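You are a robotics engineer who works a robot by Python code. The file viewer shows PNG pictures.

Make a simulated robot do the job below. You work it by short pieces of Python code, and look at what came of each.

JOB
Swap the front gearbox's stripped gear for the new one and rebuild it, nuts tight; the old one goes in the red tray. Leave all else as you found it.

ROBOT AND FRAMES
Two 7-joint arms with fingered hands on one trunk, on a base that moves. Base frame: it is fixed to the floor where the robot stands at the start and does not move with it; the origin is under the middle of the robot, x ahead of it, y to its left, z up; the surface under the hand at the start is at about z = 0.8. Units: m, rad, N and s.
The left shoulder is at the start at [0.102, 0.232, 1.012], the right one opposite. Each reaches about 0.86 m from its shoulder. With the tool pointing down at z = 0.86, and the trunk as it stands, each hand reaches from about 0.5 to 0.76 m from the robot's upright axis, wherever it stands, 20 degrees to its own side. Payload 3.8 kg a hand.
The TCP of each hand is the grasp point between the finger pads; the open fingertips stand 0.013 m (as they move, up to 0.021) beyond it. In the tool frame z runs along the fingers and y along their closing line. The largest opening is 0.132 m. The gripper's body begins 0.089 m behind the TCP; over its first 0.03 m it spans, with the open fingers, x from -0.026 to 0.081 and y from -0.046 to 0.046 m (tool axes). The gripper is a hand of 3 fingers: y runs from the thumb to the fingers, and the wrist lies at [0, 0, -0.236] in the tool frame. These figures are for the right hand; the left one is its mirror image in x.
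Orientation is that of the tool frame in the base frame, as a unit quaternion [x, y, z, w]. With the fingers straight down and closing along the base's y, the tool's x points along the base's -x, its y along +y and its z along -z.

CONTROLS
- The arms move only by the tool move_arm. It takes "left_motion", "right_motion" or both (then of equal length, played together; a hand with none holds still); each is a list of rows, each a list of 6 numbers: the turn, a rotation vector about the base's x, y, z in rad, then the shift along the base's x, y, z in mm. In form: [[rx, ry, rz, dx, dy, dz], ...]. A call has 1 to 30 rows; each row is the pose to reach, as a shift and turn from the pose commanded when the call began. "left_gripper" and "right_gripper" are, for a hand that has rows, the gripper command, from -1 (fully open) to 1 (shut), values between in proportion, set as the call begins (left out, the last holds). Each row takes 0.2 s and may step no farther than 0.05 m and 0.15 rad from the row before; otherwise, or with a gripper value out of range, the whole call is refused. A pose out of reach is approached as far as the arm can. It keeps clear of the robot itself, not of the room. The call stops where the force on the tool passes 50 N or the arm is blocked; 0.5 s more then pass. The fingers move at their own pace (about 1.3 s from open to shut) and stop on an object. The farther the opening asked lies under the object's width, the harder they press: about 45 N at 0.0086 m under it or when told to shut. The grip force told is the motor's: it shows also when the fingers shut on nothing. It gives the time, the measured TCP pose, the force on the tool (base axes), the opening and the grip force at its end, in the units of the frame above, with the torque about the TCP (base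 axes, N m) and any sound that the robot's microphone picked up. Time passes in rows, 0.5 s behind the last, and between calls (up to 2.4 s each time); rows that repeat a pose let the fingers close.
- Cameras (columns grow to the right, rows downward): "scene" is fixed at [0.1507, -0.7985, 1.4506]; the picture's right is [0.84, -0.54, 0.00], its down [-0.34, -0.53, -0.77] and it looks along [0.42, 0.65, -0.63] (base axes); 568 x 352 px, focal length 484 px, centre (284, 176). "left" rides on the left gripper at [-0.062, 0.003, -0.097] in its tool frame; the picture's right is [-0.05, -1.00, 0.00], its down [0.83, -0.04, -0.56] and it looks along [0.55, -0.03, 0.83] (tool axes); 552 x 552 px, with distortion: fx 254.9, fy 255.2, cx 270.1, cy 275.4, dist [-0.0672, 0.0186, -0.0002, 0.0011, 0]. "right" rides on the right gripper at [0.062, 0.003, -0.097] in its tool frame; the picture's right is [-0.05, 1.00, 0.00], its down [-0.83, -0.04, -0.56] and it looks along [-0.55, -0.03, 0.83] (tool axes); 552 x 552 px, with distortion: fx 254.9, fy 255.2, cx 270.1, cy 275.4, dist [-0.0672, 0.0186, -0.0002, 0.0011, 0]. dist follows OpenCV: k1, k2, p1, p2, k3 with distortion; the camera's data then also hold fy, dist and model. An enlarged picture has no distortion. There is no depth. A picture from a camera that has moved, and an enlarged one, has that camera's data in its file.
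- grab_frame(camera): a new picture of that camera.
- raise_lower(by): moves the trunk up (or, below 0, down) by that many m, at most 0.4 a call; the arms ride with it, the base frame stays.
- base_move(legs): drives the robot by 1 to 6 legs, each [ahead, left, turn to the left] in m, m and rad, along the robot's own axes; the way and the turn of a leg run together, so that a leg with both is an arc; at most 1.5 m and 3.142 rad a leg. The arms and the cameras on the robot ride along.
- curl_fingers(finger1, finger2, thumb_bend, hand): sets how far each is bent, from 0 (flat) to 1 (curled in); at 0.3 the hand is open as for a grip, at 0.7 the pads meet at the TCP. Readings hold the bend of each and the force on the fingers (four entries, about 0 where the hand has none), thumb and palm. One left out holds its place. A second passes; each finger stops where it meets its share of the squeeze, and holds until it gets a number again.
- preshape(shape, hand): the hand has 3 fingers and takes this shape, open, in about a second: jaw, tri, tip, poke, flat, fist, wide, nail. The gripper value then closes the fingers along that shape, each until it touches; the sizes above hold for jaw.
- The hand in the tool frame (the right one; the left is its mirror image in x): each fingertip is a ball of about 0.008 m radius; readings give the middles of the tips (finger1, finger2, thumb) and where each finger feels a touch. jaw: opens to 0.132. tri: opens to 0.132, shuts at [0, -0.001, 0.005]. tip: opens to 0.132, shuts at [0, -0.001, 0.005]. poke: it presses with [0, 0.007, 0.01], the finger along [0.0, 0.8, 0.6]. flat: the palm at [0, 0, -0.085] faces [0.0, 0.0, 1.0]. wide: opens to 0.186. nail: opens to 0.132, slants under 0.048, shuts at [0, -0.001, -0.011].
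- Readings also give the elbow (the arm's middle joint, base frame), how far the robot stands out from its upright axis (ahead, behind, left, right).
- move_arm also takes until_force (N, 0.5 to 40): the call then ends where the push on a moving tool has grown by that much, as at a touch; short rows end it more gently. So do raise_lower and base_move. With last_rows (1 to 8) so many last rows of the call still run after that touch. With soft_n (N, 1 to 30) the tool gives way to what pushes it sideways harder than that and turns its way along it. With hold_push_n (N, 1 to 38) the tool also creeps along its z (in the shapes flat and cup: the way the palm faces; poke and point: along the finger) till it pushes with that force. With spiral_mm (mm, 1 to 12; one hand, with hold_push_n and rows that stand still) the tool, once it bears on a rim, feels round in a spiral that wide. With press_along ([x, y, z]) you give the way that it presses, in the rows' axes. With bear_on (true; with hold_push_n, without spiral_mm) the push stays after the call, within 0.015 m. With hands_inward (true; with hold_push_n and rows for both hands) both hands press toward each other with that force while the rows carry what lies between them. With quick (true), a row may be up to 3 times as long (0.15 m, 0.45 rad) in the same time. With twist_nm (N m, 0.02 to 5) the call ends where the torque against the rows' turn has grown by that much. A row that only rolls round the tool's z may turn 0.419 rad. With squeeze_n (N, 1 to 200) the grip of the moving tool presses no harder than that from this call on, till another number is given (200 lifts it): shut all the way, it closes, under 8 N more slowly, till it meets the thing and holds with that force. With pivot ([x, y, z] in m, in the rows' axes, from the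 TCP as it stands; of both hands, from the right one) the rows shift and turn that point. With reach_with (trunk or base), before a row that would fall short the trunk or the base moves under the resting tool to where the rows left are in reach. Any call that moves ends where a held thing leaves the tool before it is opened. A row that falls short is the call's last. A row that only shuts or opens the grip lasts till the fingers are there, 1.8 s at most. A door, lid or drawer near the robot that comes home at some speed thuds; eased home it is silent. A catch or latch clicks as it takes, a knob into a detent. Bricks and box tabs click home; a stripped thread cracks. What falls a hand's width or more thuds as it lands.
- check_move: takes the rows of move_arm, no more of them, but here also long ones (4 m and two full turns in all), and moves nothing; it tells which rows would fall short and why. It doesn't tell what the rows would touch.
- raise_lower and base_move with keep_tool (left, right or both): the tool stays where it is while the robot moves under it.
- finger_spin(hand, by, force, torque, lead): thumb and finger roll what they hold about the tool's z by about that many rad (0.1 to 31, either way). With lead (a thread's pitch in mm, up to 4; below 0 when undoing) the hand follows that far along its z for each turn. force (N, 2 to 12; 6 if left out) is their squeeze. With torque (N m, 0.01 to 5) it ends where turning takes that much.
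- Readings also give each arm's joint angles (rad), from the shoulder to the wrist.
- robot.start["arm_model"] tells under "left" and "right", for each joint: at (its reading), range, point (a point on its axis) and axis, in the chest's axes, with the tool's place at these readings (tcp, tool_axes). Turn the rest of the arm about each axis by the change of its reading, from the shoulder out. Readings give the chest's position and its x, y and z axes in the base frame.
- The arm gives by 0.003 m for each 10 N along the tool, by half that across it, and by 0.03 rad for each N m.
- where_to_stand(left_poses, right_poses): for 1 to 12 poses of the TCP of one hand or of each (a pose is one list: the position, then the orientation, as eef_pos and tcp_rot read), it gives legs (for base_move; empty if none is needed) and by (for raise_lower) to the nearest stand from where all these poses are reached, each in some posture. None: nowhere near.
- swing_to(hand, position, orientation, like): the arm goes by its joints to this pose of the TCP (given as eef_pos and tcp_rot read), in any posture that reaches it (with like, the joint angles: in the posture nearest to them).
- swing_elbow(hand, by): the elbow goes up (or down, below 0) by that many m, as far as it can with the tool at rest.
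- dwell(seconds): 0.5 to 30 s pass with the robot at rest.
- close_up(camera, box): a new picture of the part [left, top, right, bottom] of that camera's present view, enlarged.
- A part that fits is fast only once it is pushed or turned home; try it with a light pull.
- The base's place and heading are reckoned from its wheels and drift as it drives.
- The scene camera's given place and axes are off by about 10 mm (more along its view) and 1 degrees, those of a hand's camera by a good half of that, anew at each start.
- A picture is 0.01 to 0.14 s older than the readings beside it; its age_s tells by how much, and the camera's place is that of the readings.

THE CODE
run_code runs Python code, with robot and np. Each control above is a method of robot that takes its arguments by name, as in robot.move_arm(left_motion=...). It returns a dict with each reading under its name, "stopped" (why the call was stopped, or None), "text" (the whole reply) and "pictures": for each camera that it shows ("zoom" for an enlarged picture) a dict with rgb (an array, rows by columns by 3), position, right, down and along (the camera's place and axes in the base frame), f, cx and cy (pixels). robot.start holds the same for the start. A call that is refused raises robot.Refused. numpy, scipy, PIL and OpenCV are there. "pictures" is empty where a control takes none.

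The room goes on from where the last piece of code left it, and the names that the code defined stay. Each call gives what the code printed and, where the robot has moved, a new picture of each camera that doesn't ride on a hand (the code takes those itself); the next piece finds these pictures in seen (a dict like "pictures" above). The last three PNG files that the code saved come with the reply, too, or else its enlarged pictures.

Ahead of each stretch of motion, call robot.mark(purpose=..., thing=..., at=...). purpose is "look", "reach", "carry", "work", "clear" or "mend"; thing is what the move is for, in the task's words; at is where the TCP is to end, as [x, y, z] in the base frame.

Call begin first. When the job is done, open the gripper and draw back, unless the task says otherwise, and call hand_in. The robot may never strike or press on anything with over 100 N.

Request:
begin()

```text
The code runs in /workdir/runs/start0.
time: 0.0
left_eef_pos: [0.4357, -0.0651, 1.0047]
left_tcp_rot: [-0.001, 1.0, 0.001, 0.0]
left_wrist_force: [0.1, 0.2, 0.0]
left_moment: [0.0, 0.04, 0.02]
left_opening: 0.1321
left_gripper_force: 0.0
left_shape: jaw
left_bend: [0.3, 0.3, 0.3]
left_finger forces: [0.1, 0.1, 0.0, 0.0, 0.0, 0.0]
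left_fingertips: [[-0.0121, 0.0737, 0.0045], [0.0126, 0.0732, 0.005], [0.0002, -0.0754, 0.0037]]
left_joint angles: [2.412, 0.531, -0.988, 1.463, -1.293, 1.97, 0.003]
left_elbow: [0.4077, 0.2053, 1.1174]
right_eef_pos: [0.3329, -0.4528, 0.9726]
right_tcp_rot: [0.0, 1.0, 0.0, 0.0]
right_wrist_force: [0.3, -0.2, -0.5]
right_moment: [0.04, 0.05, 0.02]
right_opening: 0.1317
right_gripper_force: 0.0
right_shape: jaw
right_bend: [0.3, 0.3, 0.3]
right_finger forces: [0.0, 0.0, 0.1, 0.0, 0.1, 0.0]
right_fingertips: [[0.0126, 0.0738, 0.0053], [-0.0122, 0.0738, 0.0052], [0.0005, -0.0752, 0.0041]]
right_joint angles: [-0.572, 1.691, 1.686, 1.939, -1.171, 2.011, 2.079]
right_elbow: [0.0909, -0.5554, 1.073]
trunk travel left (down, up): [-0.3, 0.182]
robot x, y, heading: [-0.0015, -0.0, -0.001]
stands out: [0.522, 0.289, 0.297, 0.626]
chest position: [0.0539, 0.0009, 1.0016]
chest axes: [[0.8433, 0.0, -0.5375], [0.0, 1.0, 0.0], [0.5375, 0.0, 0.8433]]
at 0 s; pictures: scene
```

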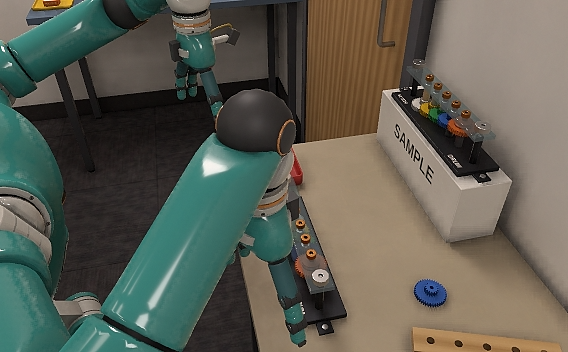

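```python
from PIL import Image
import cv2, json
def save(p,name,scale=1):
    im=Image.fromarray(p['rgb'])
    if scale!=1: im=im.resize((int(im.width*scale),int(im.height*scale)),Image.LANCZOS)
    im.save(name)
print(robot.start.keys())
print(robot.start['arm_model'])
L=robot.grab_frame(camera='left'); R=robot.grab_frame(camera='right'); S=robot.grab_frame(camera='scene')
print(L.keys())
for r in (L,R,S):
    for k,p in r['pictures'].items():
        print(k,{a:b for a,b in p.items() if a!='rgb'})
save(L['pictures']['left'],'l.png',2);save(R['pictures']['right'],'r.png',2);save(S['pictures']['scene'],'s.png',2)
```

```text
dict_keys(['stopped', 'text', 'time', 'left_eef_pos', 'left_tcp_rot', 'left_wrist_force', 'left_moment', 'left_opening', 'left_gripper_force', 'left_shape', 'left_bend', 'left_finger forces', 'left_fingertips', 'left_joint angles', 'left_elbow', 'right_eef_pos', 'right_tcp_rot', 'right_wrist_force', 'right_moment', 'right_opening', 'right_gripper_force', 'right_shape', 'right_bend', 'right_finger forces', 'right_fingertips', 'right_joint angles', 'right_elbow', 'trunk travel left (down, up)', 'robot x, y, heading', 'stands out', 'chest position', 'chest axes', 'pictures', 'arm_model'])
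{'left': {'at': [2.41117, 0.53145, -0.98733, 1.46311, -1.29364, 1.971, 0.00332], 'range': [[-1.15192, 2.96706], [-0.40143, 2.56563], [-2.56563, 2.56563], [0.03491, 2.51327], [-2.86234, 2.86234], [-2.00713, 2.00713], [-3.00197, 3.00197]], 'point': [[0.02, 0.1739, 0.0], [0.0336, 0.2324, 0.034], [0.0964, 0.2329, 0.1076], [0.2346, 0.2065, 0.2865], [0.2345, 0.1219, 0.3393], [0.1917, -0.0645, 0.4056], [0.2213, -0.0645, 0.3592]], 'axis': [[0.0, -0.9553, -0.2955], [-0.7449, -0.1972, 0.6373], [-0.6493, -0.0048, -0.7605], [0.706, -0.3755, -0.6005], [0.2113, 0.9209, -0.3275], [0.8434, -0.0024, 0.5373], [-0.5373, 0.0001, 0.8434]], 'slides': [False, False, False, False, False, False, False], 'tcp': [0.3187, -0.0645, 0.2062], 'tool_axes': [[-0.8434, -0.0009, -0.5373], [-0.0007, 1.0, -0.0006], [0.5373, -0.0001, -0.8434]]}, 'right': {'at': [-0.5716, 1.69175, 1.68529, 1.93871, -1.17146, 2.00992, 2.07834], 'range': [[-1.15192, 2.96706], [-0.40143, 2.56563], [-2.56563, 2.56563], [0.03491, 2.51327], [-2.86234, 2.86234], [-2.00713, 2.00713], [-3.00197, 3.00197]], 'point': [[0.02, -0.1739, 0.0], [0.009, -0.242, 0.0031], [-0.0003, -0.3372, 0.0174], [-0.0093, -0.5566, 0.0772], [0.0344, -0.5409, 0.1655], [0.1232, -0.4518, 0.3241], [0.1528, -0.4518, 0.2777]], 'axis': [[0.0, -0.9553, 0.2955], [-0.841, 0.1599, 0.5169], [-0.0963, -0.9843, 0.1477], [-0.8963, 0.1503, 0.4172], [0.4386, 0.4401, 0.7836], [-0.4092, 0.8741, -0.2619], [0.5378, -0.0009, -0.8431]], 'slides': [False, False, False, False, False, False, False], 'tcp': [0.2503, -0.452, 0.1248], 'tool_axes': [[-0.8431, 0.0004, -0.5378], [0.0008, 1.0, -0.0005], [0.5378, -0.0009, -0.8431]]}}
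dict_keys(['stopped', 'text', 'taken', 'pictures'])
left {'position': array([ 0.4968, -0.0611,  1.1018]), 'right': array([ 0.0536, -0.9986,  0.0011]), 'down': array([-0.8306, -0.0439,  0.555 ]), 'along': array([-0.5542, -0.0307, -0.8318]), 'f': 254.9, 'cx': 270.1, 'cy': 275.4, 'fy': 255.2, 'dist': array([-0.0672,  0.0186, -0.0002,  0.0011,  0.    ]), 'model': 'radial', 'age_s': 0.046}
right {'position': array([ 0.2707, -0.4492,  1.0708]), 'right': array([5.280e-02, 9.986e-01, 1.000e-04]), 'down': array([ 0.8303, -0.0439,  0.5556]), 'along': array([ 0.5549, -0.0293, -0.8314]), 'f': 254.9, 'cx': 270.1, 'cy': 275.4, 'fy': 255.2, 'dist': array([-0.0672,  0.0186, -0.0002,  0.0011,  0.    ]), 'model': 'radial', 'age_s': 0.026}
scene {'position': array([ 0.1507, -0.7985,  1.4506]), 'right': array([ 0.8437, -0.5368,  0.    ]), 'down': array([-0.3397, -0.5338, -0.7744]), 'along': array([ 0.4157,  0.6533, -0.6327]), 'f': 483.6, 'cx': 284.0, 'cy': 176.0, 'age_s': 0.065}
at 0 s; pictures: l.png, r.png, s.png
```

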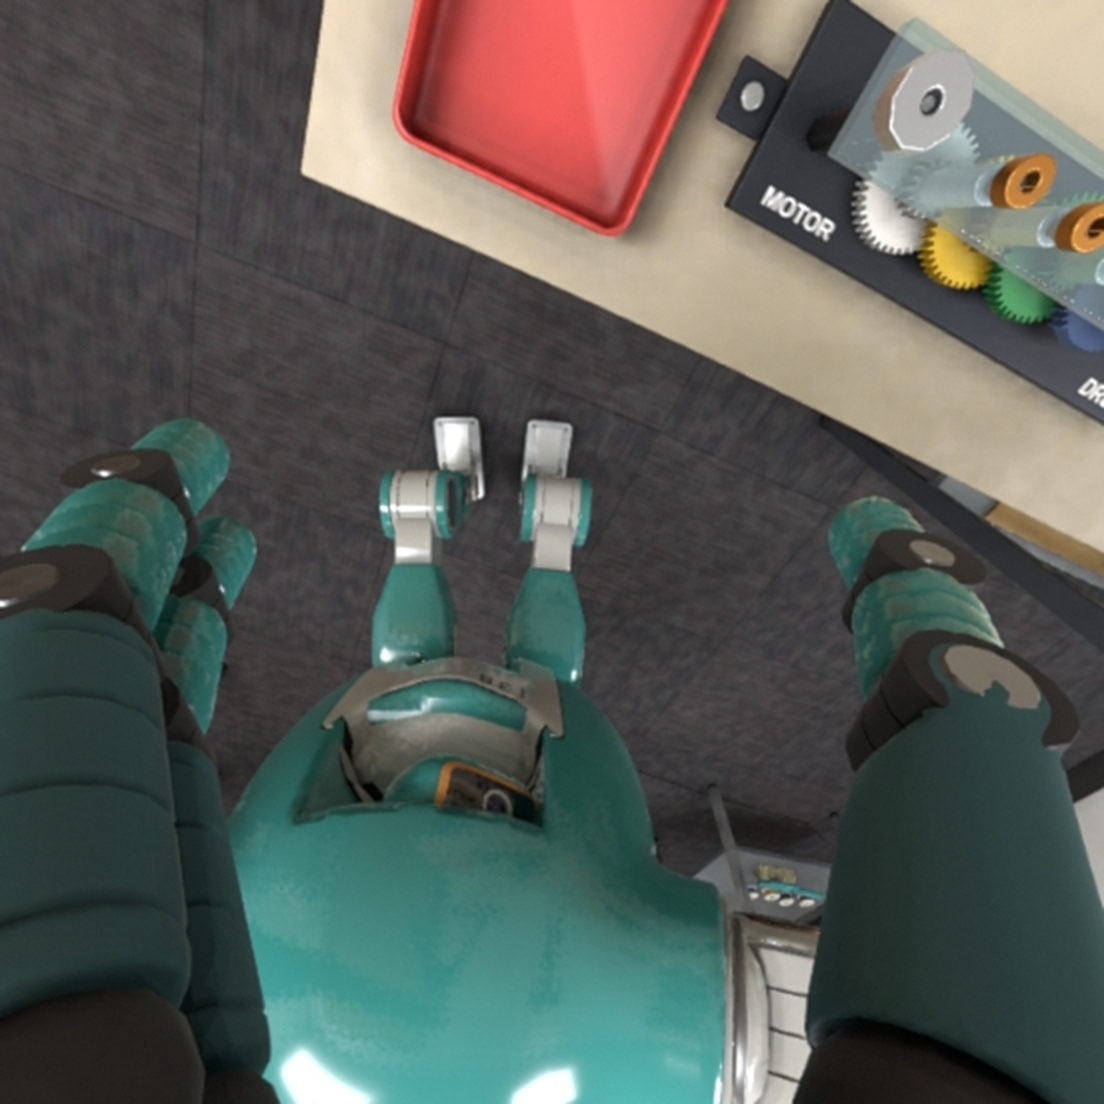

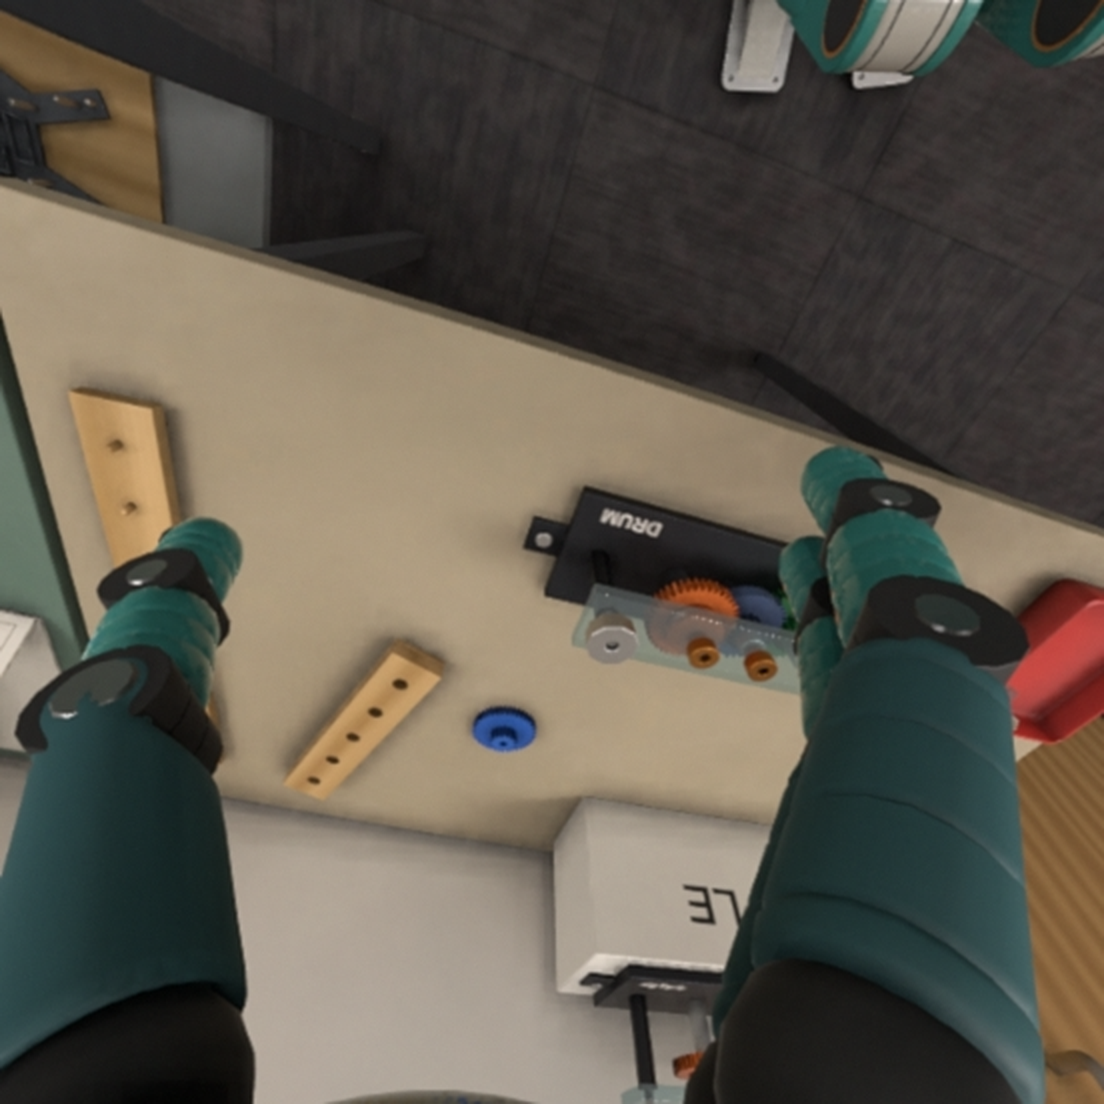

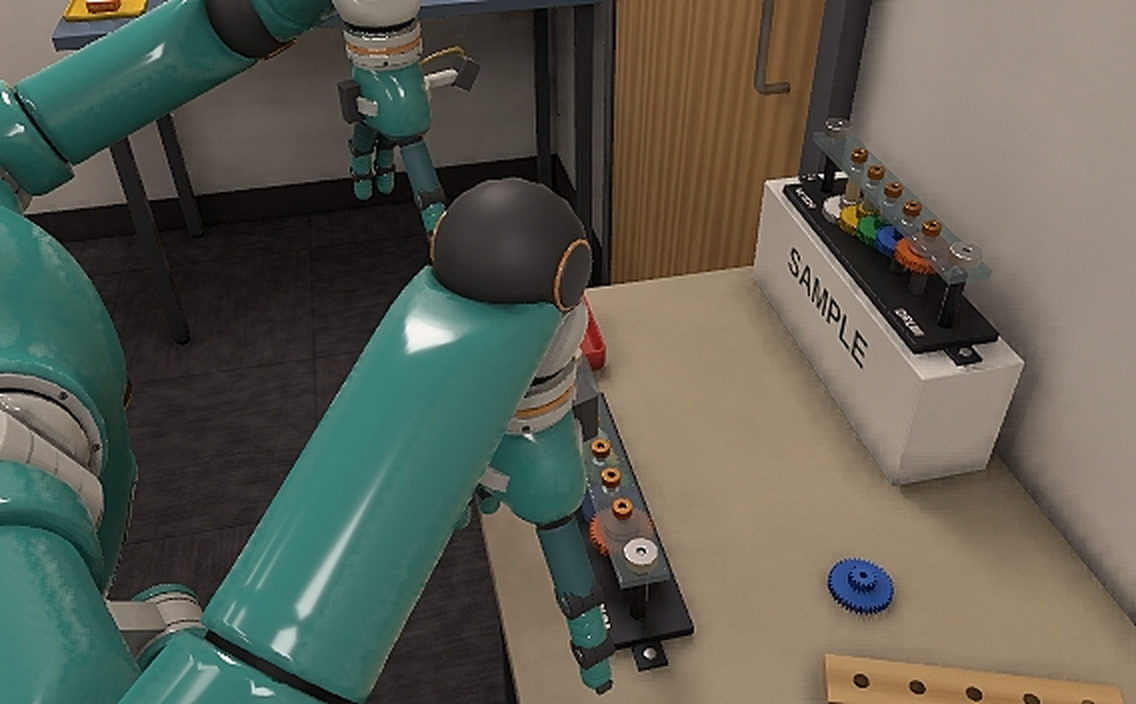

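```python
def zoom(cam,box,name=None):
    r=robot.close_up(camera=cam,box=box)
    p=r['pictures']['zoom']
    if name: save(p,name)
    return p
z1=zoom('scene',[385,50,515,190],'z1.png')
z2=zoom('scene',[270,190,370,345],'z2.png')
z3=zoom('left',[350,0,552,215],'z3.png')
for p in (z1,z2,z3): print(p['rgb'].shape,{a:b for a,b in p.items() if a!='rgb'})
```

```text
(352, 568, 3) {'position': array([ 0.1507, -0.7985,  1.4506]), 'right': array([ 0.8437, -0.5368,  0.    ]), 'down': array([-0.3397, -0.5338, -0.7744]), 'along': array([ 0.4157,  0.6533, -0.6327]), 'f': 1215.8, 'cx': -133.4, 'cy': 316.8, 'age_s': 0.065}
(352, 568, 3) {'position': array([ 0.1507, -0.7985,  1.4506]), 'right': array([ 0.8437, -0.5368,  0.    ]), 'down': array([-0.3397, -0.5338, -0.7744]), 'along': array([ 0.4157,  0.6533, -0.6327]), 'f': 1098.1, 'cx': 202.2, 'cy': -31.8, 'age_s': 0.065}
(552, 552, 3) {'position': array([ 0.4968, -0.0611,  1.1018]), 'right': array([ 0.0536, -0.9986,  0.0011]), 'down': array([-0.8306, -0.0439,  0.555 ]), 'along': array([-0.5542, -0.0307, -0.8318]), 'f': 608.8, 'cx': -163.1, 'cy': 697.4, 'age_s': 0.046}
at 0 s; pictures: z1.png, z2.png, z3.png
```

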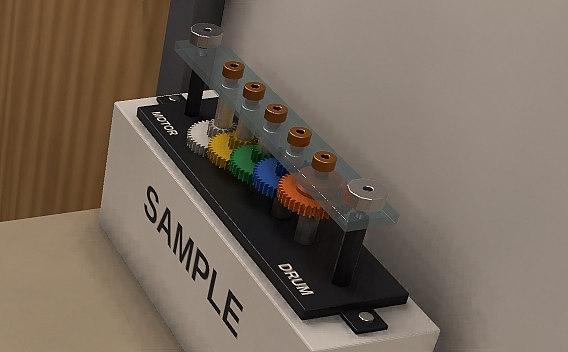

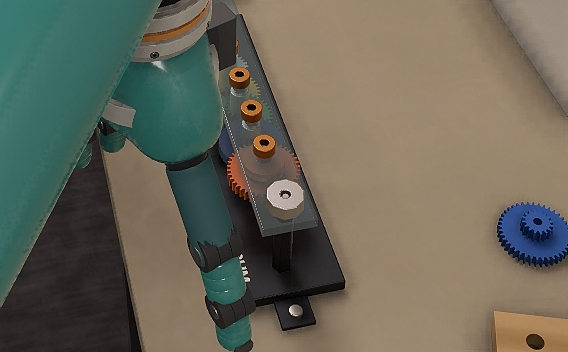

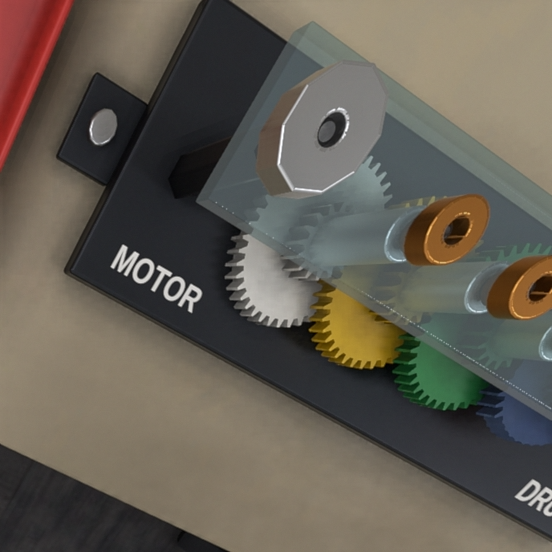

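```python
z1=zoom('right',[250,230,420,400],'z1.png')
z2=zoom('left',[440,70,552,190],'z2.png')
z3=zoom('scene',[405,95,485,150]); save(z3,'z3.png',2)
```

```text
at 0 s; pictures: z1.png, z2.png, z3.png
```

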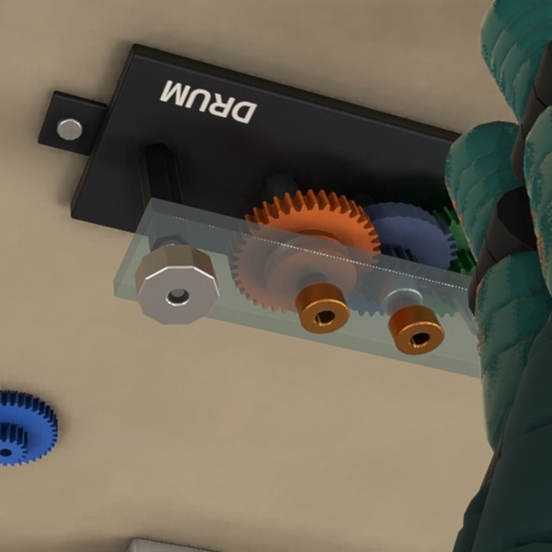

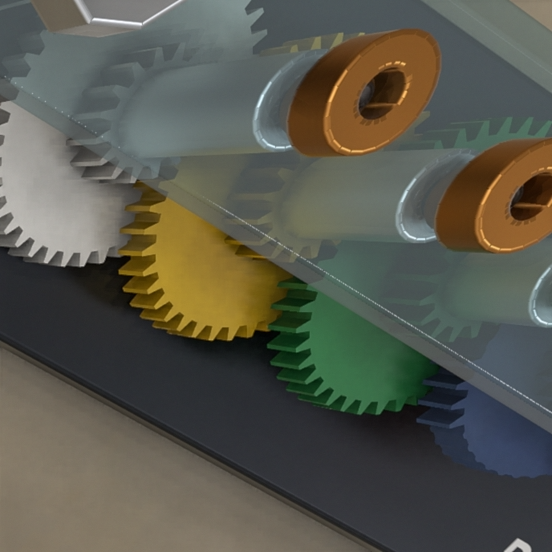

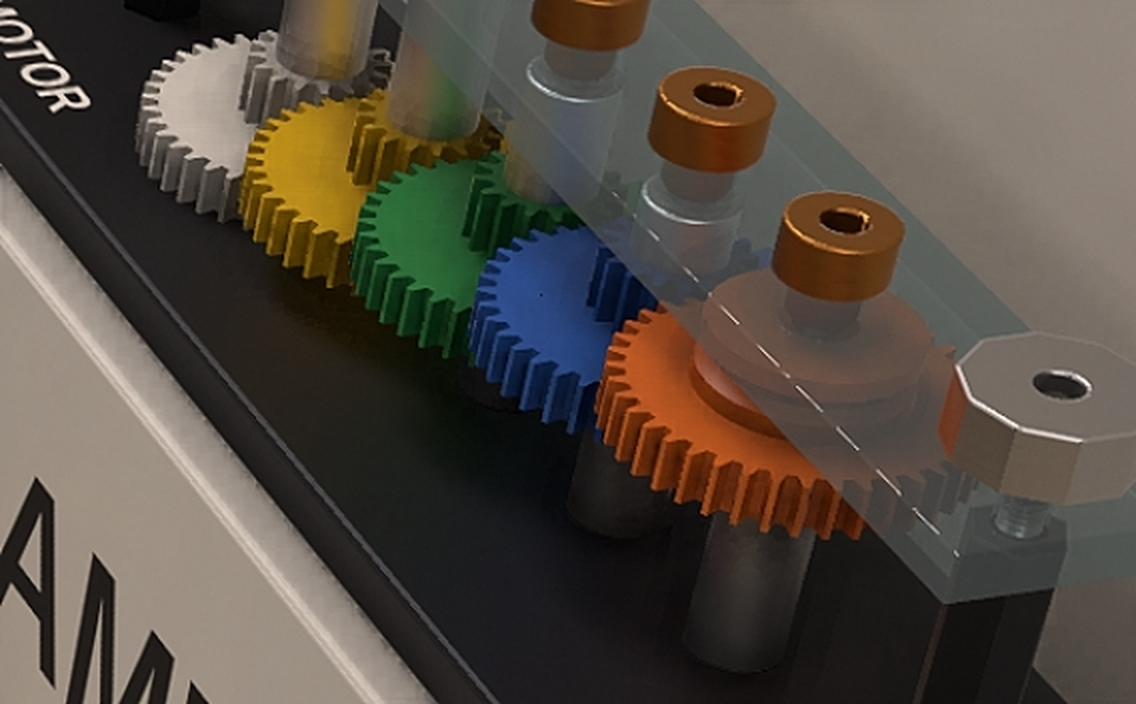

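```python
z1=zoom('right',[130,300,280,410],'z1.png')
z2=zoom('right',[0,170,190,400],'z2.png')
z3=zoom('scene',[400,265,470,320]); save(z3,'z3.png',2)
```

```text
at 0 s; pictures: z1.png, z2.png, z3.png
```

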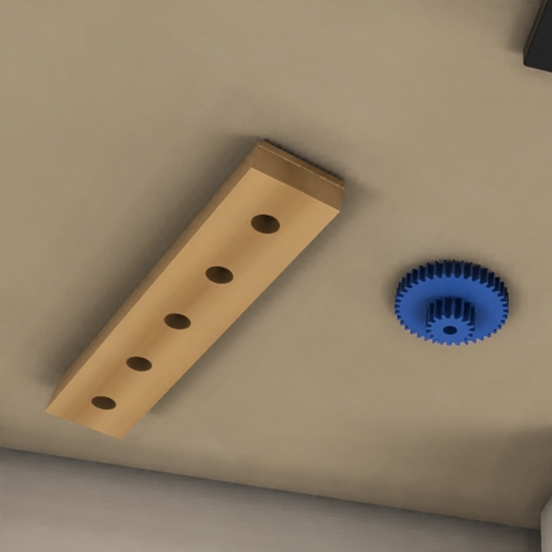

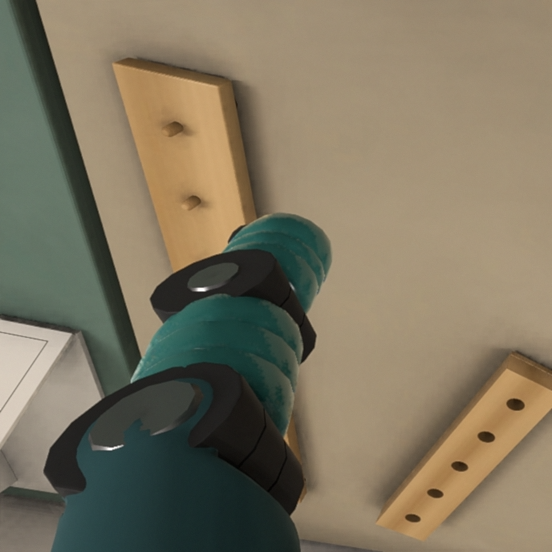

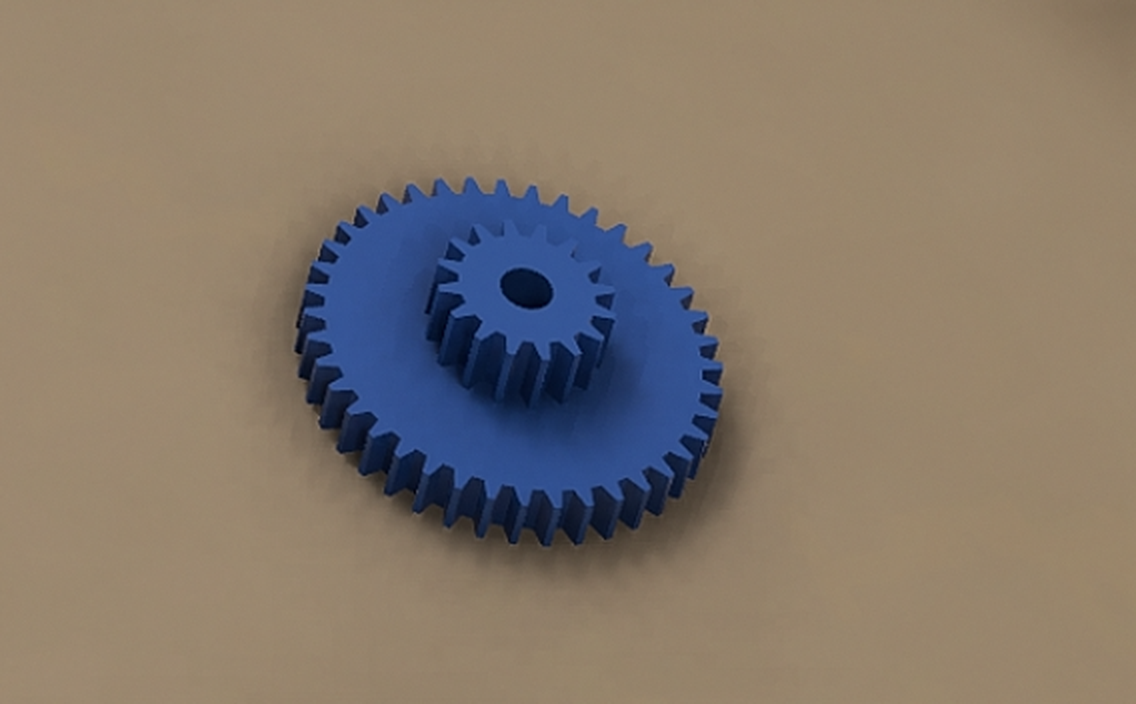

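```python
z1=zoom('scene',[405,55,475,105]); save(z1,'z1.png',2)
z2=zoom('scene',[285,215,345,300]); save(z2,'z2.png',2)
z3=zoom('right',[320,275,410,365]); save(z3,'z3.png',2)
```

```text
at 0 s; pictures: z1.png, z2.png, z3.png
```

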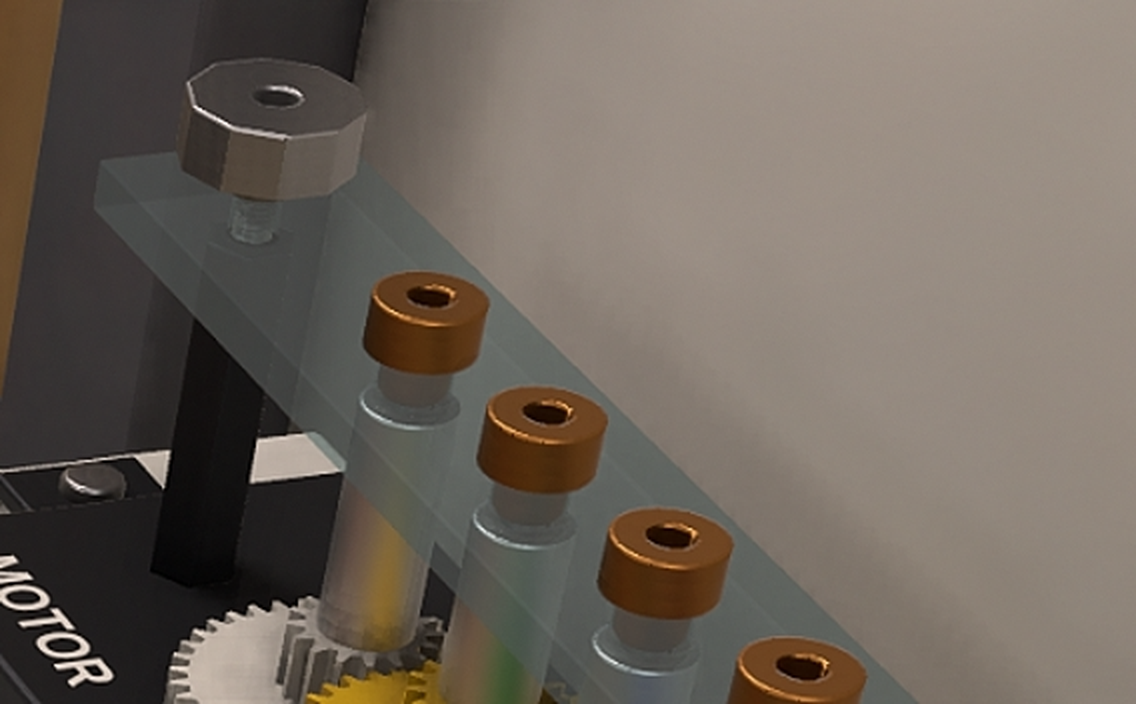

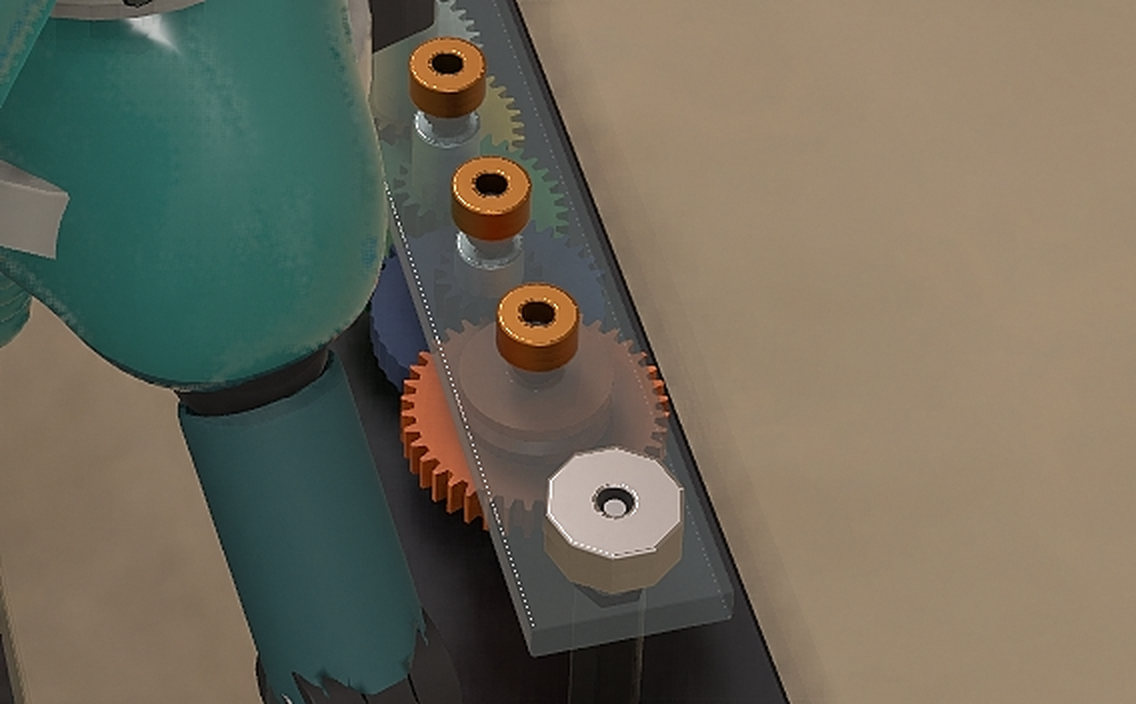

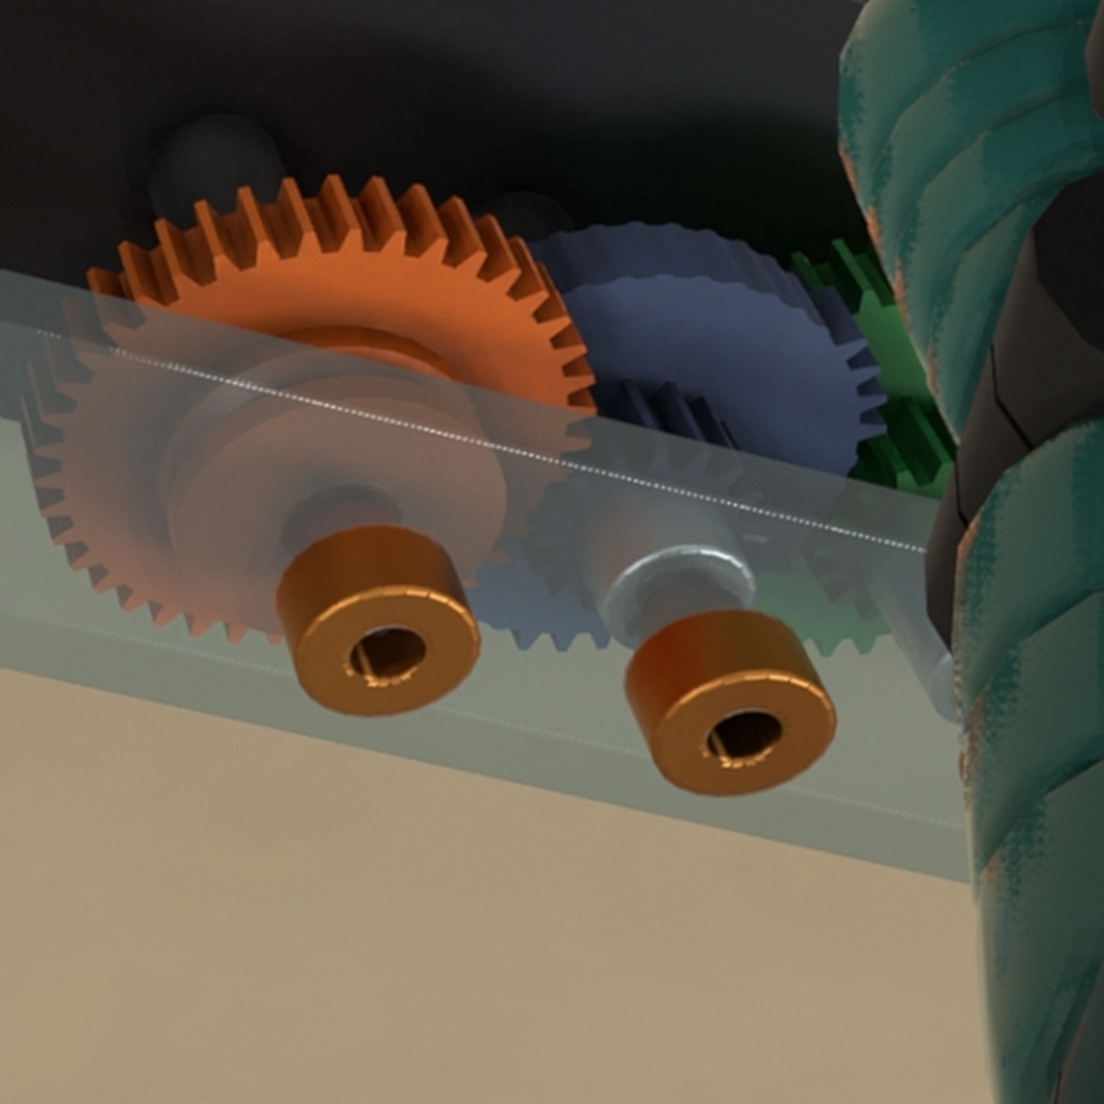

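```python
z1=zoom('right',[0,280,100,400]); save(z1,'z1.png',2)
z2=zoom('left',[420,10,512,102]); save(z2,'z2.png',2)
z3=zoom('scene',[430,110,510,190]); save(z3,'z3.png',2)
```

```text
at 0 s; pictures: z1.png, z2.png, z3.png
```

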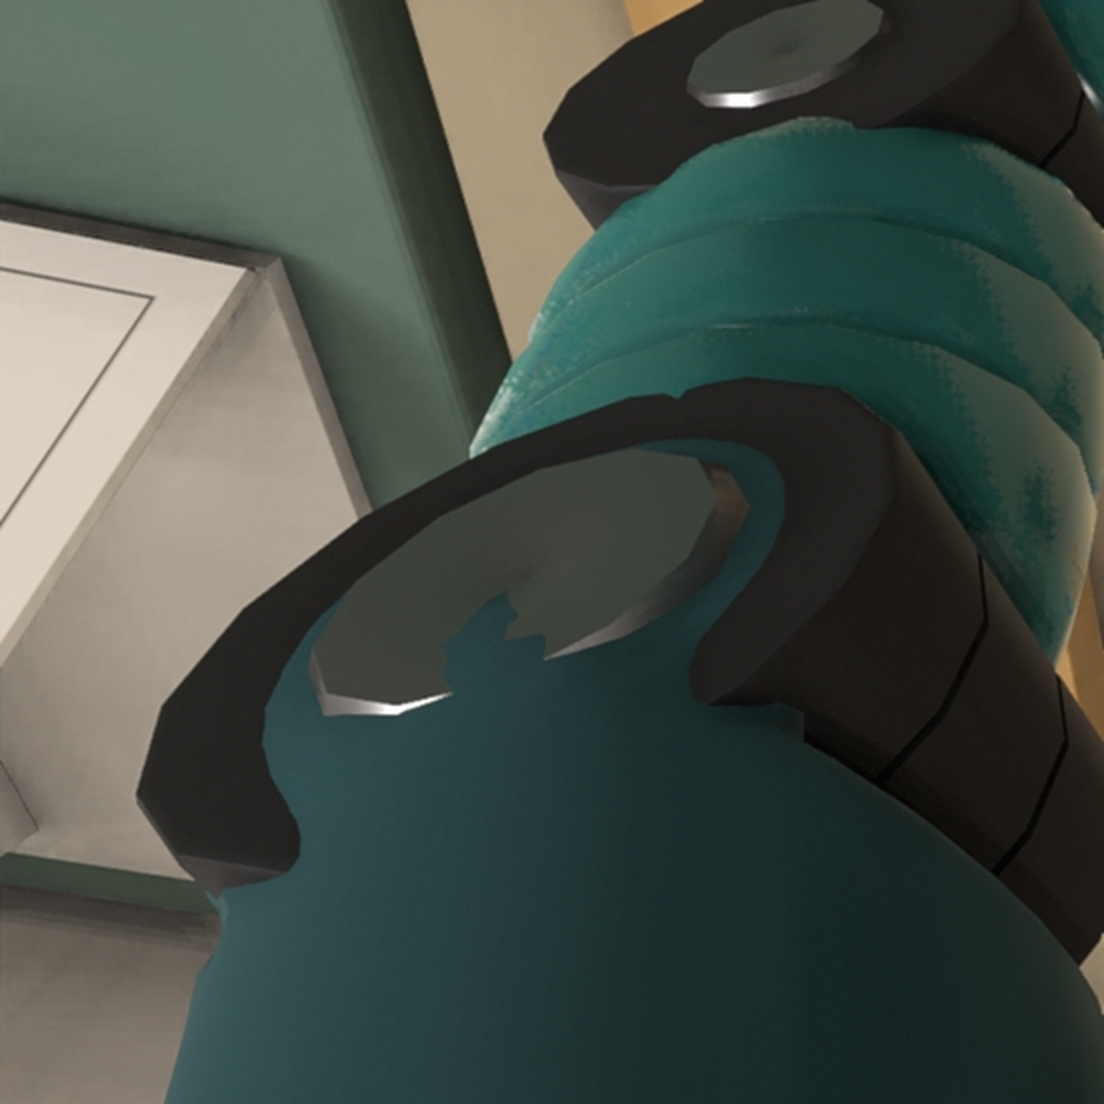

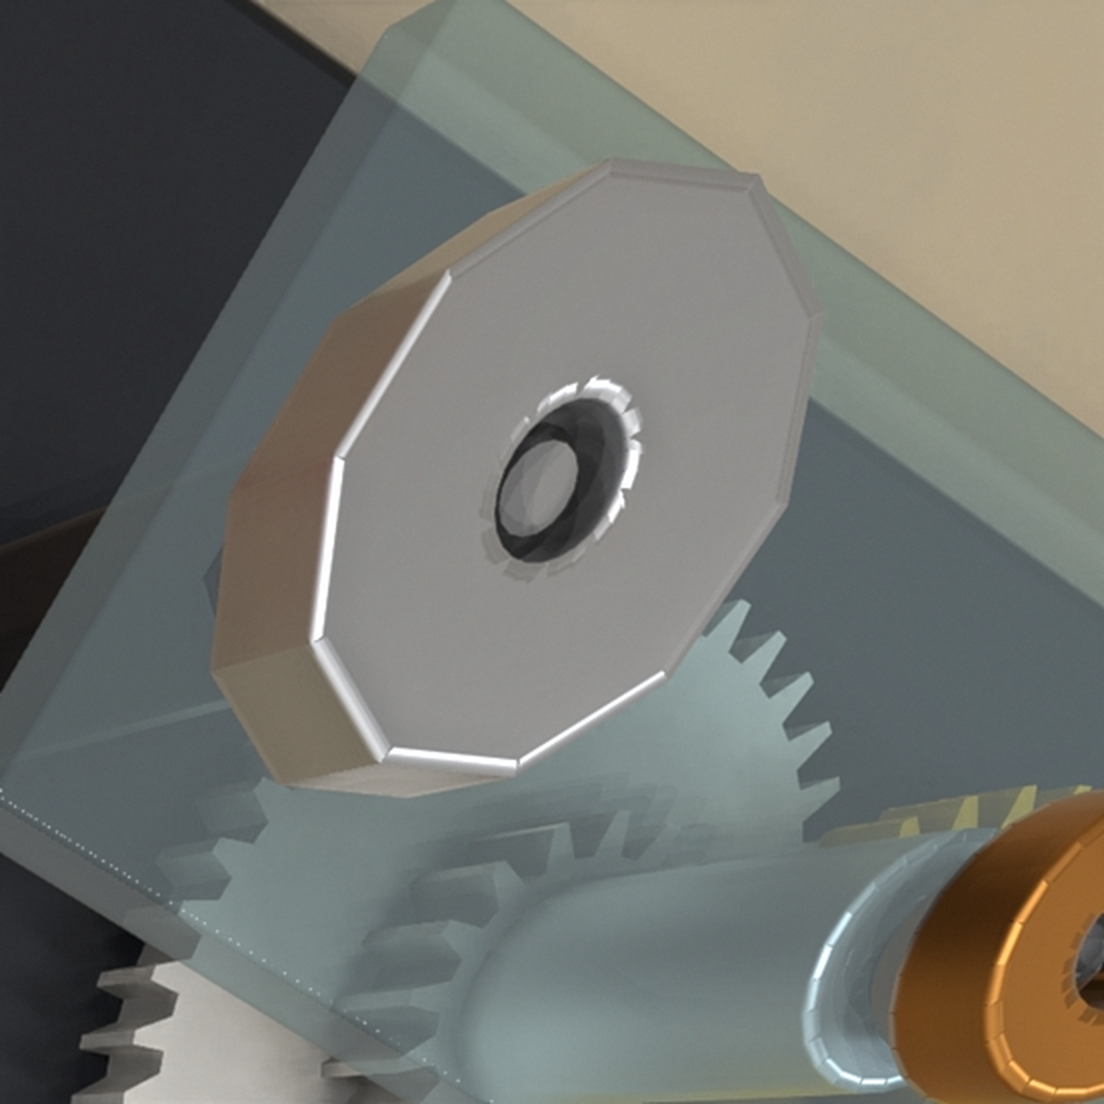

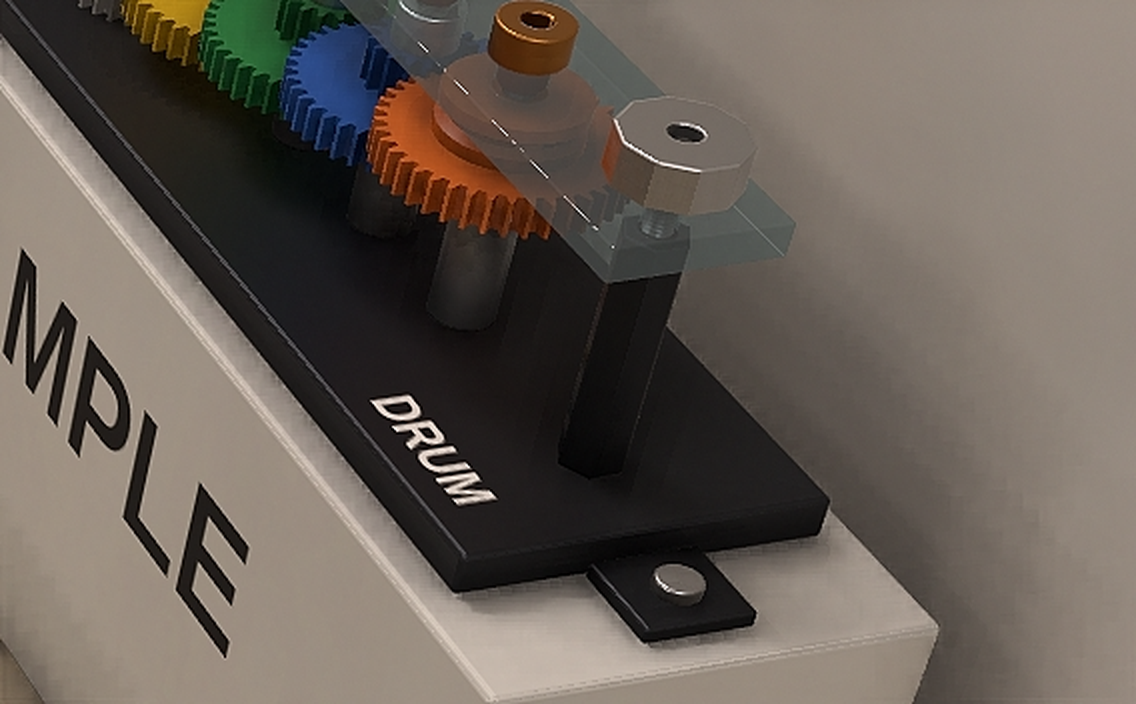

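```python
from scipy.spatial.transform import Rotation as Rot
np.set_printoptions(precision=4,suppress=True,linewidth=150)
def ray(p,u,v):
    fx=p['f']; fy=p.get('fy',fx)
    if 'dist' in p and p['dist'] is not None:
        K=np.array([[fx,0,p['cx']],[0,fy,p['cy']],[0,0,1]])
        x,y=cv2.undistortPoints(np.array([[[u,v]]],float),K,np.array(p['dist']))[0,0]
    else:
        x=(u-p['cx'])/fx; y=(v-p['cy'])/fy
    d=x*p['right']+y*p['down']+p['along']
    return np.array(p['position']),d/np.linalg.norm(d)
def onz(p,u,v,z):
    o,d=ray(p,u,v); return o+d*(z-o[2])/d[2]
def tri(*rays):
    A=np.zeros((3,3));b=np.zeros(3)
    for o,d in rays:
        M=np.eye(3)-np.outer(d,d);A+=M;b+=M@o
    X=np.linalg.solve(A,b)
    return X,[float(np.linalg.norm(np.cross(X-o,d))) for o,d in rays]
def proj(p,X):
    X=np.array(X,float); q=X-p['position']; x=q@p['right']/(q@p['along']); y=q@p['down']/(q@p['along'])
    if 'dist' in p and p['dist'] is not None:
        k1,k2,p1,p2,k3=p['dist']; r2=x*x+y*y; c=1+k1*r2+k2*r2*r2+k3*r2**3
        x,y=x*c+2*p1*x*y+p2*(r2+2*x*x), y*c+p1*(r2+2*y*y)+2*p2*x*y
    return np.array([p['f']*x+p['cx'],p.get('fy',p['f'])*y+p['cy']])
pl,pr,ps=L['pictures']['left'],R['pictures']['right'],S['pictures']['scene']
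pairs={'nutD':((641,551),(612,646)),'b5':((623,507),(704,657)),'b4':((611,475),(762,670)),'newgear':((863,574),(505,743)),'screw':((650,654),(543,540)),'hole1':((862,681),(400,684)),'hole2':((918,687),(375,712)),'hole3':((975,694),(353,737)),'basecorner':((693,628),(546,595))}
for k,(a,b) in pairs.items():
    print(k,tri(ray(ps,a[0]/2,a[1]/2),ray(pr,b[0]/2,b[1]/2)))
print('table edge',[onz(pr,u/2,v/2,0.8) for u,v in [(0,188),(550,350),(1104,535)]],[onz(pl,u/2,v/2,0.8) for u,v in [(302,174),(1104,548),(323,0)]])
print('tray',[onz(pl,u/2,v/2,0.825) for u,v in [(395,125),(618,235),(725,5),(415,0)]])
print('nutM',[onz(pl,932/2,100/2,z) for z in (0.86,0.87,0.88,0.89)])
print('b1',[onz(pl,1030/2,180/2,z) for z in (0.86,0.87,0.88,0.89)])
print('pegs',[onz(pr,u/2,v/2,0.81) for u,v in [(120,443),(132,507),(70,392),(160,405),(220,730)]])
print('rack',[onz(pr,u/2,v/2,0.82) for u,v in [(400,684),(375,712),(353,737),(332,760),(314,780)]])
print('sample box',[onz(ps,u/2,v/2,0.8) for u,v in [(895,485),(985,468),(753,268)]])
print('green',[onz(pr,u/2,v/2,0.8) for u,v in [(0,310),(85,640)]], 'wall',[onz(pr,u/2,v/2,0.8) for u,v in [(222,797),(553,850)]])
```

```text
nutD (array([ 0.4549, -0.426 ,  0.8751]), [0.007507818549691317, 0.0075078185496914715])
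b5 (array([ 0.4711, -0.3768,  0.8699]), [0.008576941998733779, 0.008576941998733692])
b4 (array([ 0.4785, -0.3466,  0.8756]), [0.00852975795953061, 0.008529757959530504])
newgear (array([ 0.63  , -0.5014,  0.807 ]), [0.006703836377583495, 0.006703836377583474])
screw (array([ 0.4475, -0.4587,  0.7834]), [0.005776738391889209, 0.0057767383918892])
hole1 (array([ 0.5569, -0.5732,  0.806 ]), [0.005469674592678495, 0.005469674592678642])
hole2 (array([ 0.587 , -0.5996,  0.8075]), [0.005285453463932295, 0.0052854534639324114])
hole3 (array([ 0.6179, -0.626 ,  0.8078]), [0.005365175330792707, 0.005365175330792446])
basecorner (array([ 0.4887, -0.4596,  0.7891]), [0.0065184026042430605, 0.006518402604243182])
table edge [array([ 0.2417, -0.6929,  0.8   ]), array([ 0.3289, -0.4473,  0.8   ]), array([ 0.4587, -0.0862,  0.8   ])] [array([0.5113, 0.0567, 0.8   ]), array([ 0.3205, -0.4944,  0.8   ]), array([0.5737, 0.0363, 0.8   ])]
tray [array([0.5293, 0.0033, 0.825 ]), array([ 0.4924, -0.0982,  0.825 ]), array([ 0.5741, -0.1299,  0.825 ]), array([ 0.5689, -0.008 ,  0.825 ])]
nutM [array([ 0.5446, -0.2046,  0.86  ]), array([ 0.5427, -0.1987,  0.87  ]), array([ 0.5407, -0.1928,  0.88  ]), array([ 0.5387, -0.1868,  0.89  ])]
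b1 [array([ 0.5238, -0.2558,  0.86  ]), array([ 0.5227, -0.2477,  0.87  ]), array([ 0.5215, -0.2397,  0.88  ]), array([ 0.5204, -0.2316,  0.89  ])]
pegs [array([ 0.3599, -0.69  ,  0.81  ]), array([ 0.4   , -0.7035,  0.81  ]), array([ 0.3301, -0.7034,  0.81  ]), array([ 0.3406, -0.6565,  0.81  ]), array([ 0.6112, -0.7369,  0.81  ])]
rack [array([ 0.5487, -0.5658,  0.82  ]), array([ 0.5791, -0.5919,  0.82  ]), array([ 0.6093, -0.6175,  0.82  ]), array([ 0.6399, -0.6442,  0.82  ]), array([ 0.6691, -0.6694,  0.82  ])]
sample box [array([ 0.7265, -0.4478,  0.8   ]), array([ 0.8131, -0.4776,  0.8   ]), array([ 0.8486, -0.1116,  0.8   ])]
green [array([ 0.2897, -0.7263,  0.8   ]), array([ 0.515 , -0.8112,  0.8   ])] wall [array([ 0.7299, -0.7924,  0.8   ]), array([ 0.8434, -0.4657,  0.8   ])]
at 0 s; pictures: none, as the robot has not moved
```

```python
R0=Rot.from_quat([0,1,0,0])
def Rz(a): return Rot.from_rotvec([0,0,a])
def quat(yaw): return (Rz(yaw)*R0).as_quat()
yaw=np.radians(70.5)
P={'nutD':[0.455,-0.426,0.88],'nutM':[0.535,-0.195,0.88],'plate':[0.495,-0.31,0.87],'plateup':[0.495,-0.31,0.93],'new':[0.63,-0.50,0.80],'newup':[0.63,-0.50,0.90],'tray':[0.56,-0.07,0.82],'trayup':[0.56,-0.07,0.92],'peg':[0.36,-0.69,0.83],'peg2':[0.40,-0.70,0.83],'park':[0.6,-0.35,0.80],'rack':[0.55,-0.57,0.83],'rack5':[0.67,-0.67,0.83]}
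for h in ('right','left'):
  for k,p in P.items():
    if h=='left' and k not in('nutM','plate','tray','plateup'): continue
    r=robot.where_to_stand(**{h+'_poses':[list(p)+list(quat(yaw))]})
    print(h,k,r['text'])
st=robot.start
for k,p in P.items():
    d=(np.array(p)-st['right_eef_pos'])*1000
    r=robot.check_move(right_motion=[[0,0,yaw,*d]])
    print(k,r['text'])
d=(np.array(P['nutM'])-st['left_eef_pos'])*1000
for y in (0,-0.34,yaw,-1.0):
    print(y,robot.check_move(left_motion=[[0,0,y,*d]])['text'])
print(st['right_tcp_rot'],st['right_eef_pos'])
```

```text
right nutD legs: []
by: 0.0
right nutM legs: []
by: 0.0
right plate legs: []
by: 0.0
right plateup legs: []
by: 0.0
right new legs: [[0.15, 0.0, 0.0]]
by: 0.0
right newup legs: [[0.15, -0.075, 0.0]]
by: 0.0
right tray legs: [[0.0, 0.0, 0.262]]
by: 0.0
right trayup legs: [[0.0, 0.0, 0.262]]
by: 0.0
right peg legs: [[0.0, -0.075, 0.0]]
by: 0.0
right peg2 legs: [[0.075, -0.075, 0.0]]
by: 0.0
right park legs: [[0.075, 0.0, 0.0]]
by: 0.0
right rack legs: [[0.075, -0.075, 0.0]]
by: 0.0
right rack5 legs: [[0.225, -0.15, 0.0]]
by: 0.0
left nutM legs: [[0.075, -0.15, 0.0]]
by: 0.0
left plate legs: [[0.15, -0.15, 0.0]]
by: 0.0
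left plateup legs: [[0.15, -0.15, 0.0]]
by: 0.0
left tray legs: [[0.075, 0.0, 0.0]]
by: 0.0
nutD every row is in reach
right fingertips at the last pose, as now bent (base frame): [[0.382, -0.412, 0.875], [0.39, -0.389, 0.875], [0.526, -0.45, 0.876]]
nutM right hand would fall short: row 1 (row 1: joint 2 at its end (1 is at the shoulder); short by 0.011 m and 0.035 rad; another posture of the arm reaches the last pose; with reach_with the robot looks for a place from which the rows are in reach)
right fingertips at the last pose, as now bent (base frame): [[0.462, -0.181, 0.875], [0.47, -0.158, 0.875], [0.606, -0.219, 0.876]]
plate every row is in reach
right fingertips at the last pose, as now bent (base frame): [[0.422, -0.296, 0.865], [0.43, -0.273, 0.865], [0.566, -0.334, 0.866]]
plateup every row is in reach
right fingertips at the last pose, as now bent (base frame): [[0.422, -0.296, 0.925], [0.43, -0.273, 0.925], [0.566, -0.334, 0.926]]
new right hand would fall short: row 1 (row 1: joint 2 at its end (1 is at the shoulder); short by 0.018 m and 0.052 rad; another posture of the arm reaches the last pose; with reach_with the robot looks for a place from which the rows are in reach)
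right fingertips at the last pose, as now bent (base frame): [[0.557, -0.486, 0.795], [0.565, -0.463, 0.795], [0.701, -0.524, 0.796]]
newup right hand would fall short: row 1 (row 1: joint 2 at its end (1 is at the shoulder); short by 0.026 m and 0.105 rad; another posture of the arm reaches the last pose; with reach_with the robot looks for a place from which the rows are in reach)
right fingertips at the last pose, as now bent (base frame): [[0.557, -0.486, 0.895], [0.565, -0.463, 0.895], [0.701, -0.524, 0.896]]
tray right hand would fall short: row 1 (row 1: joint 2 at its end (1 is at the shoulder); short by 0.129 m and 0.332 rad; another posture of the arm reaches the last pose; with reach_with the robot looks for a place from which the rows are in reach)
right fingertips at the last pose, as now bent (base frame): [[0.487, -0.056, 0.815], [0.495, -0.033, 0.815], [0.631, -0.094, 0.816]]
trayup right hand would fall short: row 1 (row 1: joint 2 at its end (1 is at the shoulder); short by 0.125 m and 0.349 rad; another posture of the arm reaches the last pose; with reach_with the robot looks for a place from which the rows are in reach)
right fingertips at the last pose, as now bent (base frame): [[0.487, -0.056, 0.915], [0.495, -0.033, 0.915], [0.631, -0.094, 0.916]]
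peg every row is in reach
right fingertips at the last pose, as now bent (base frame): [[0.287, -0.676, 0.825], [0.295, -0.653, 0.825], [0.431, -0.714, 0.826]]
peg2 every row is in reach
right fingertips at the last pose, as now bent (base frame): [[0.327, -0.686, 0.825], [0.335, -0.663, 0.825], [0.471, -0.724, 0.826]]
park every row is in reach
right fingertips at the last pose, as now bent (base frame): [[0.527, -0.336, 0.795], [0.535, -0.313, 0.795], [0.671, -0.374, 0.796]]
rack every row is in reach
right fingertips at the last pose, as now bent (base frame): [[0.477, -0.556, 0.825], [0.485, -0.533, 0.825], [0.621, -0.594, 0.826]]
rack5 right hand would fall short: row 1 (row 1: joint 2 at its end (1 is at the shoulder); short by 0.137 m and 0.401 rad; no clear posture reaches the last pose from here; it does with the base 0.2 m ahead and 0.0 to the left; with reach_with the robot looks for a place from which the rows are in reach)
right fingertips at the last pose, as now bent (base frame): [[0.597, -0.656, 0.825], [0.605, -0.633, 0.825], [0.741, -0.694, 0.826]]
0 every row is in reach
left fingertips at the last pose, as now bent (base frame): [[0.546, -0.12, 0.875], [0.522, -0.12, 0.875], [0.534, -0.269, 0.876]]
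-0.34 every row is in reach
left fingertips at the last pose, as now bent (base frame): [[0.57, -0.129, 0.875], [0.547, -0.121, 0.875], [0.509, -0.265, 0.876]]
1.2304571226560024 every row is in reach
left fingertips at the last pose, as now bent (base frame): [[0.468, -0.158, 0.875], [0.46, -0.181, 0.875], [0.605, -0.219, 0.876]]
-1.0 every row is in reach
left fingertips at the last pose, as now bent (base frame): [[0.603, -0.164, 0.875], [0.59, -0.144, 0.875], [0.471, -0.235, 0.876]]
[0.0, 1.0, 0.0, 0.0] [0.3329, -0.4528, 0.9726]
at 0 s; pictures: scene
```

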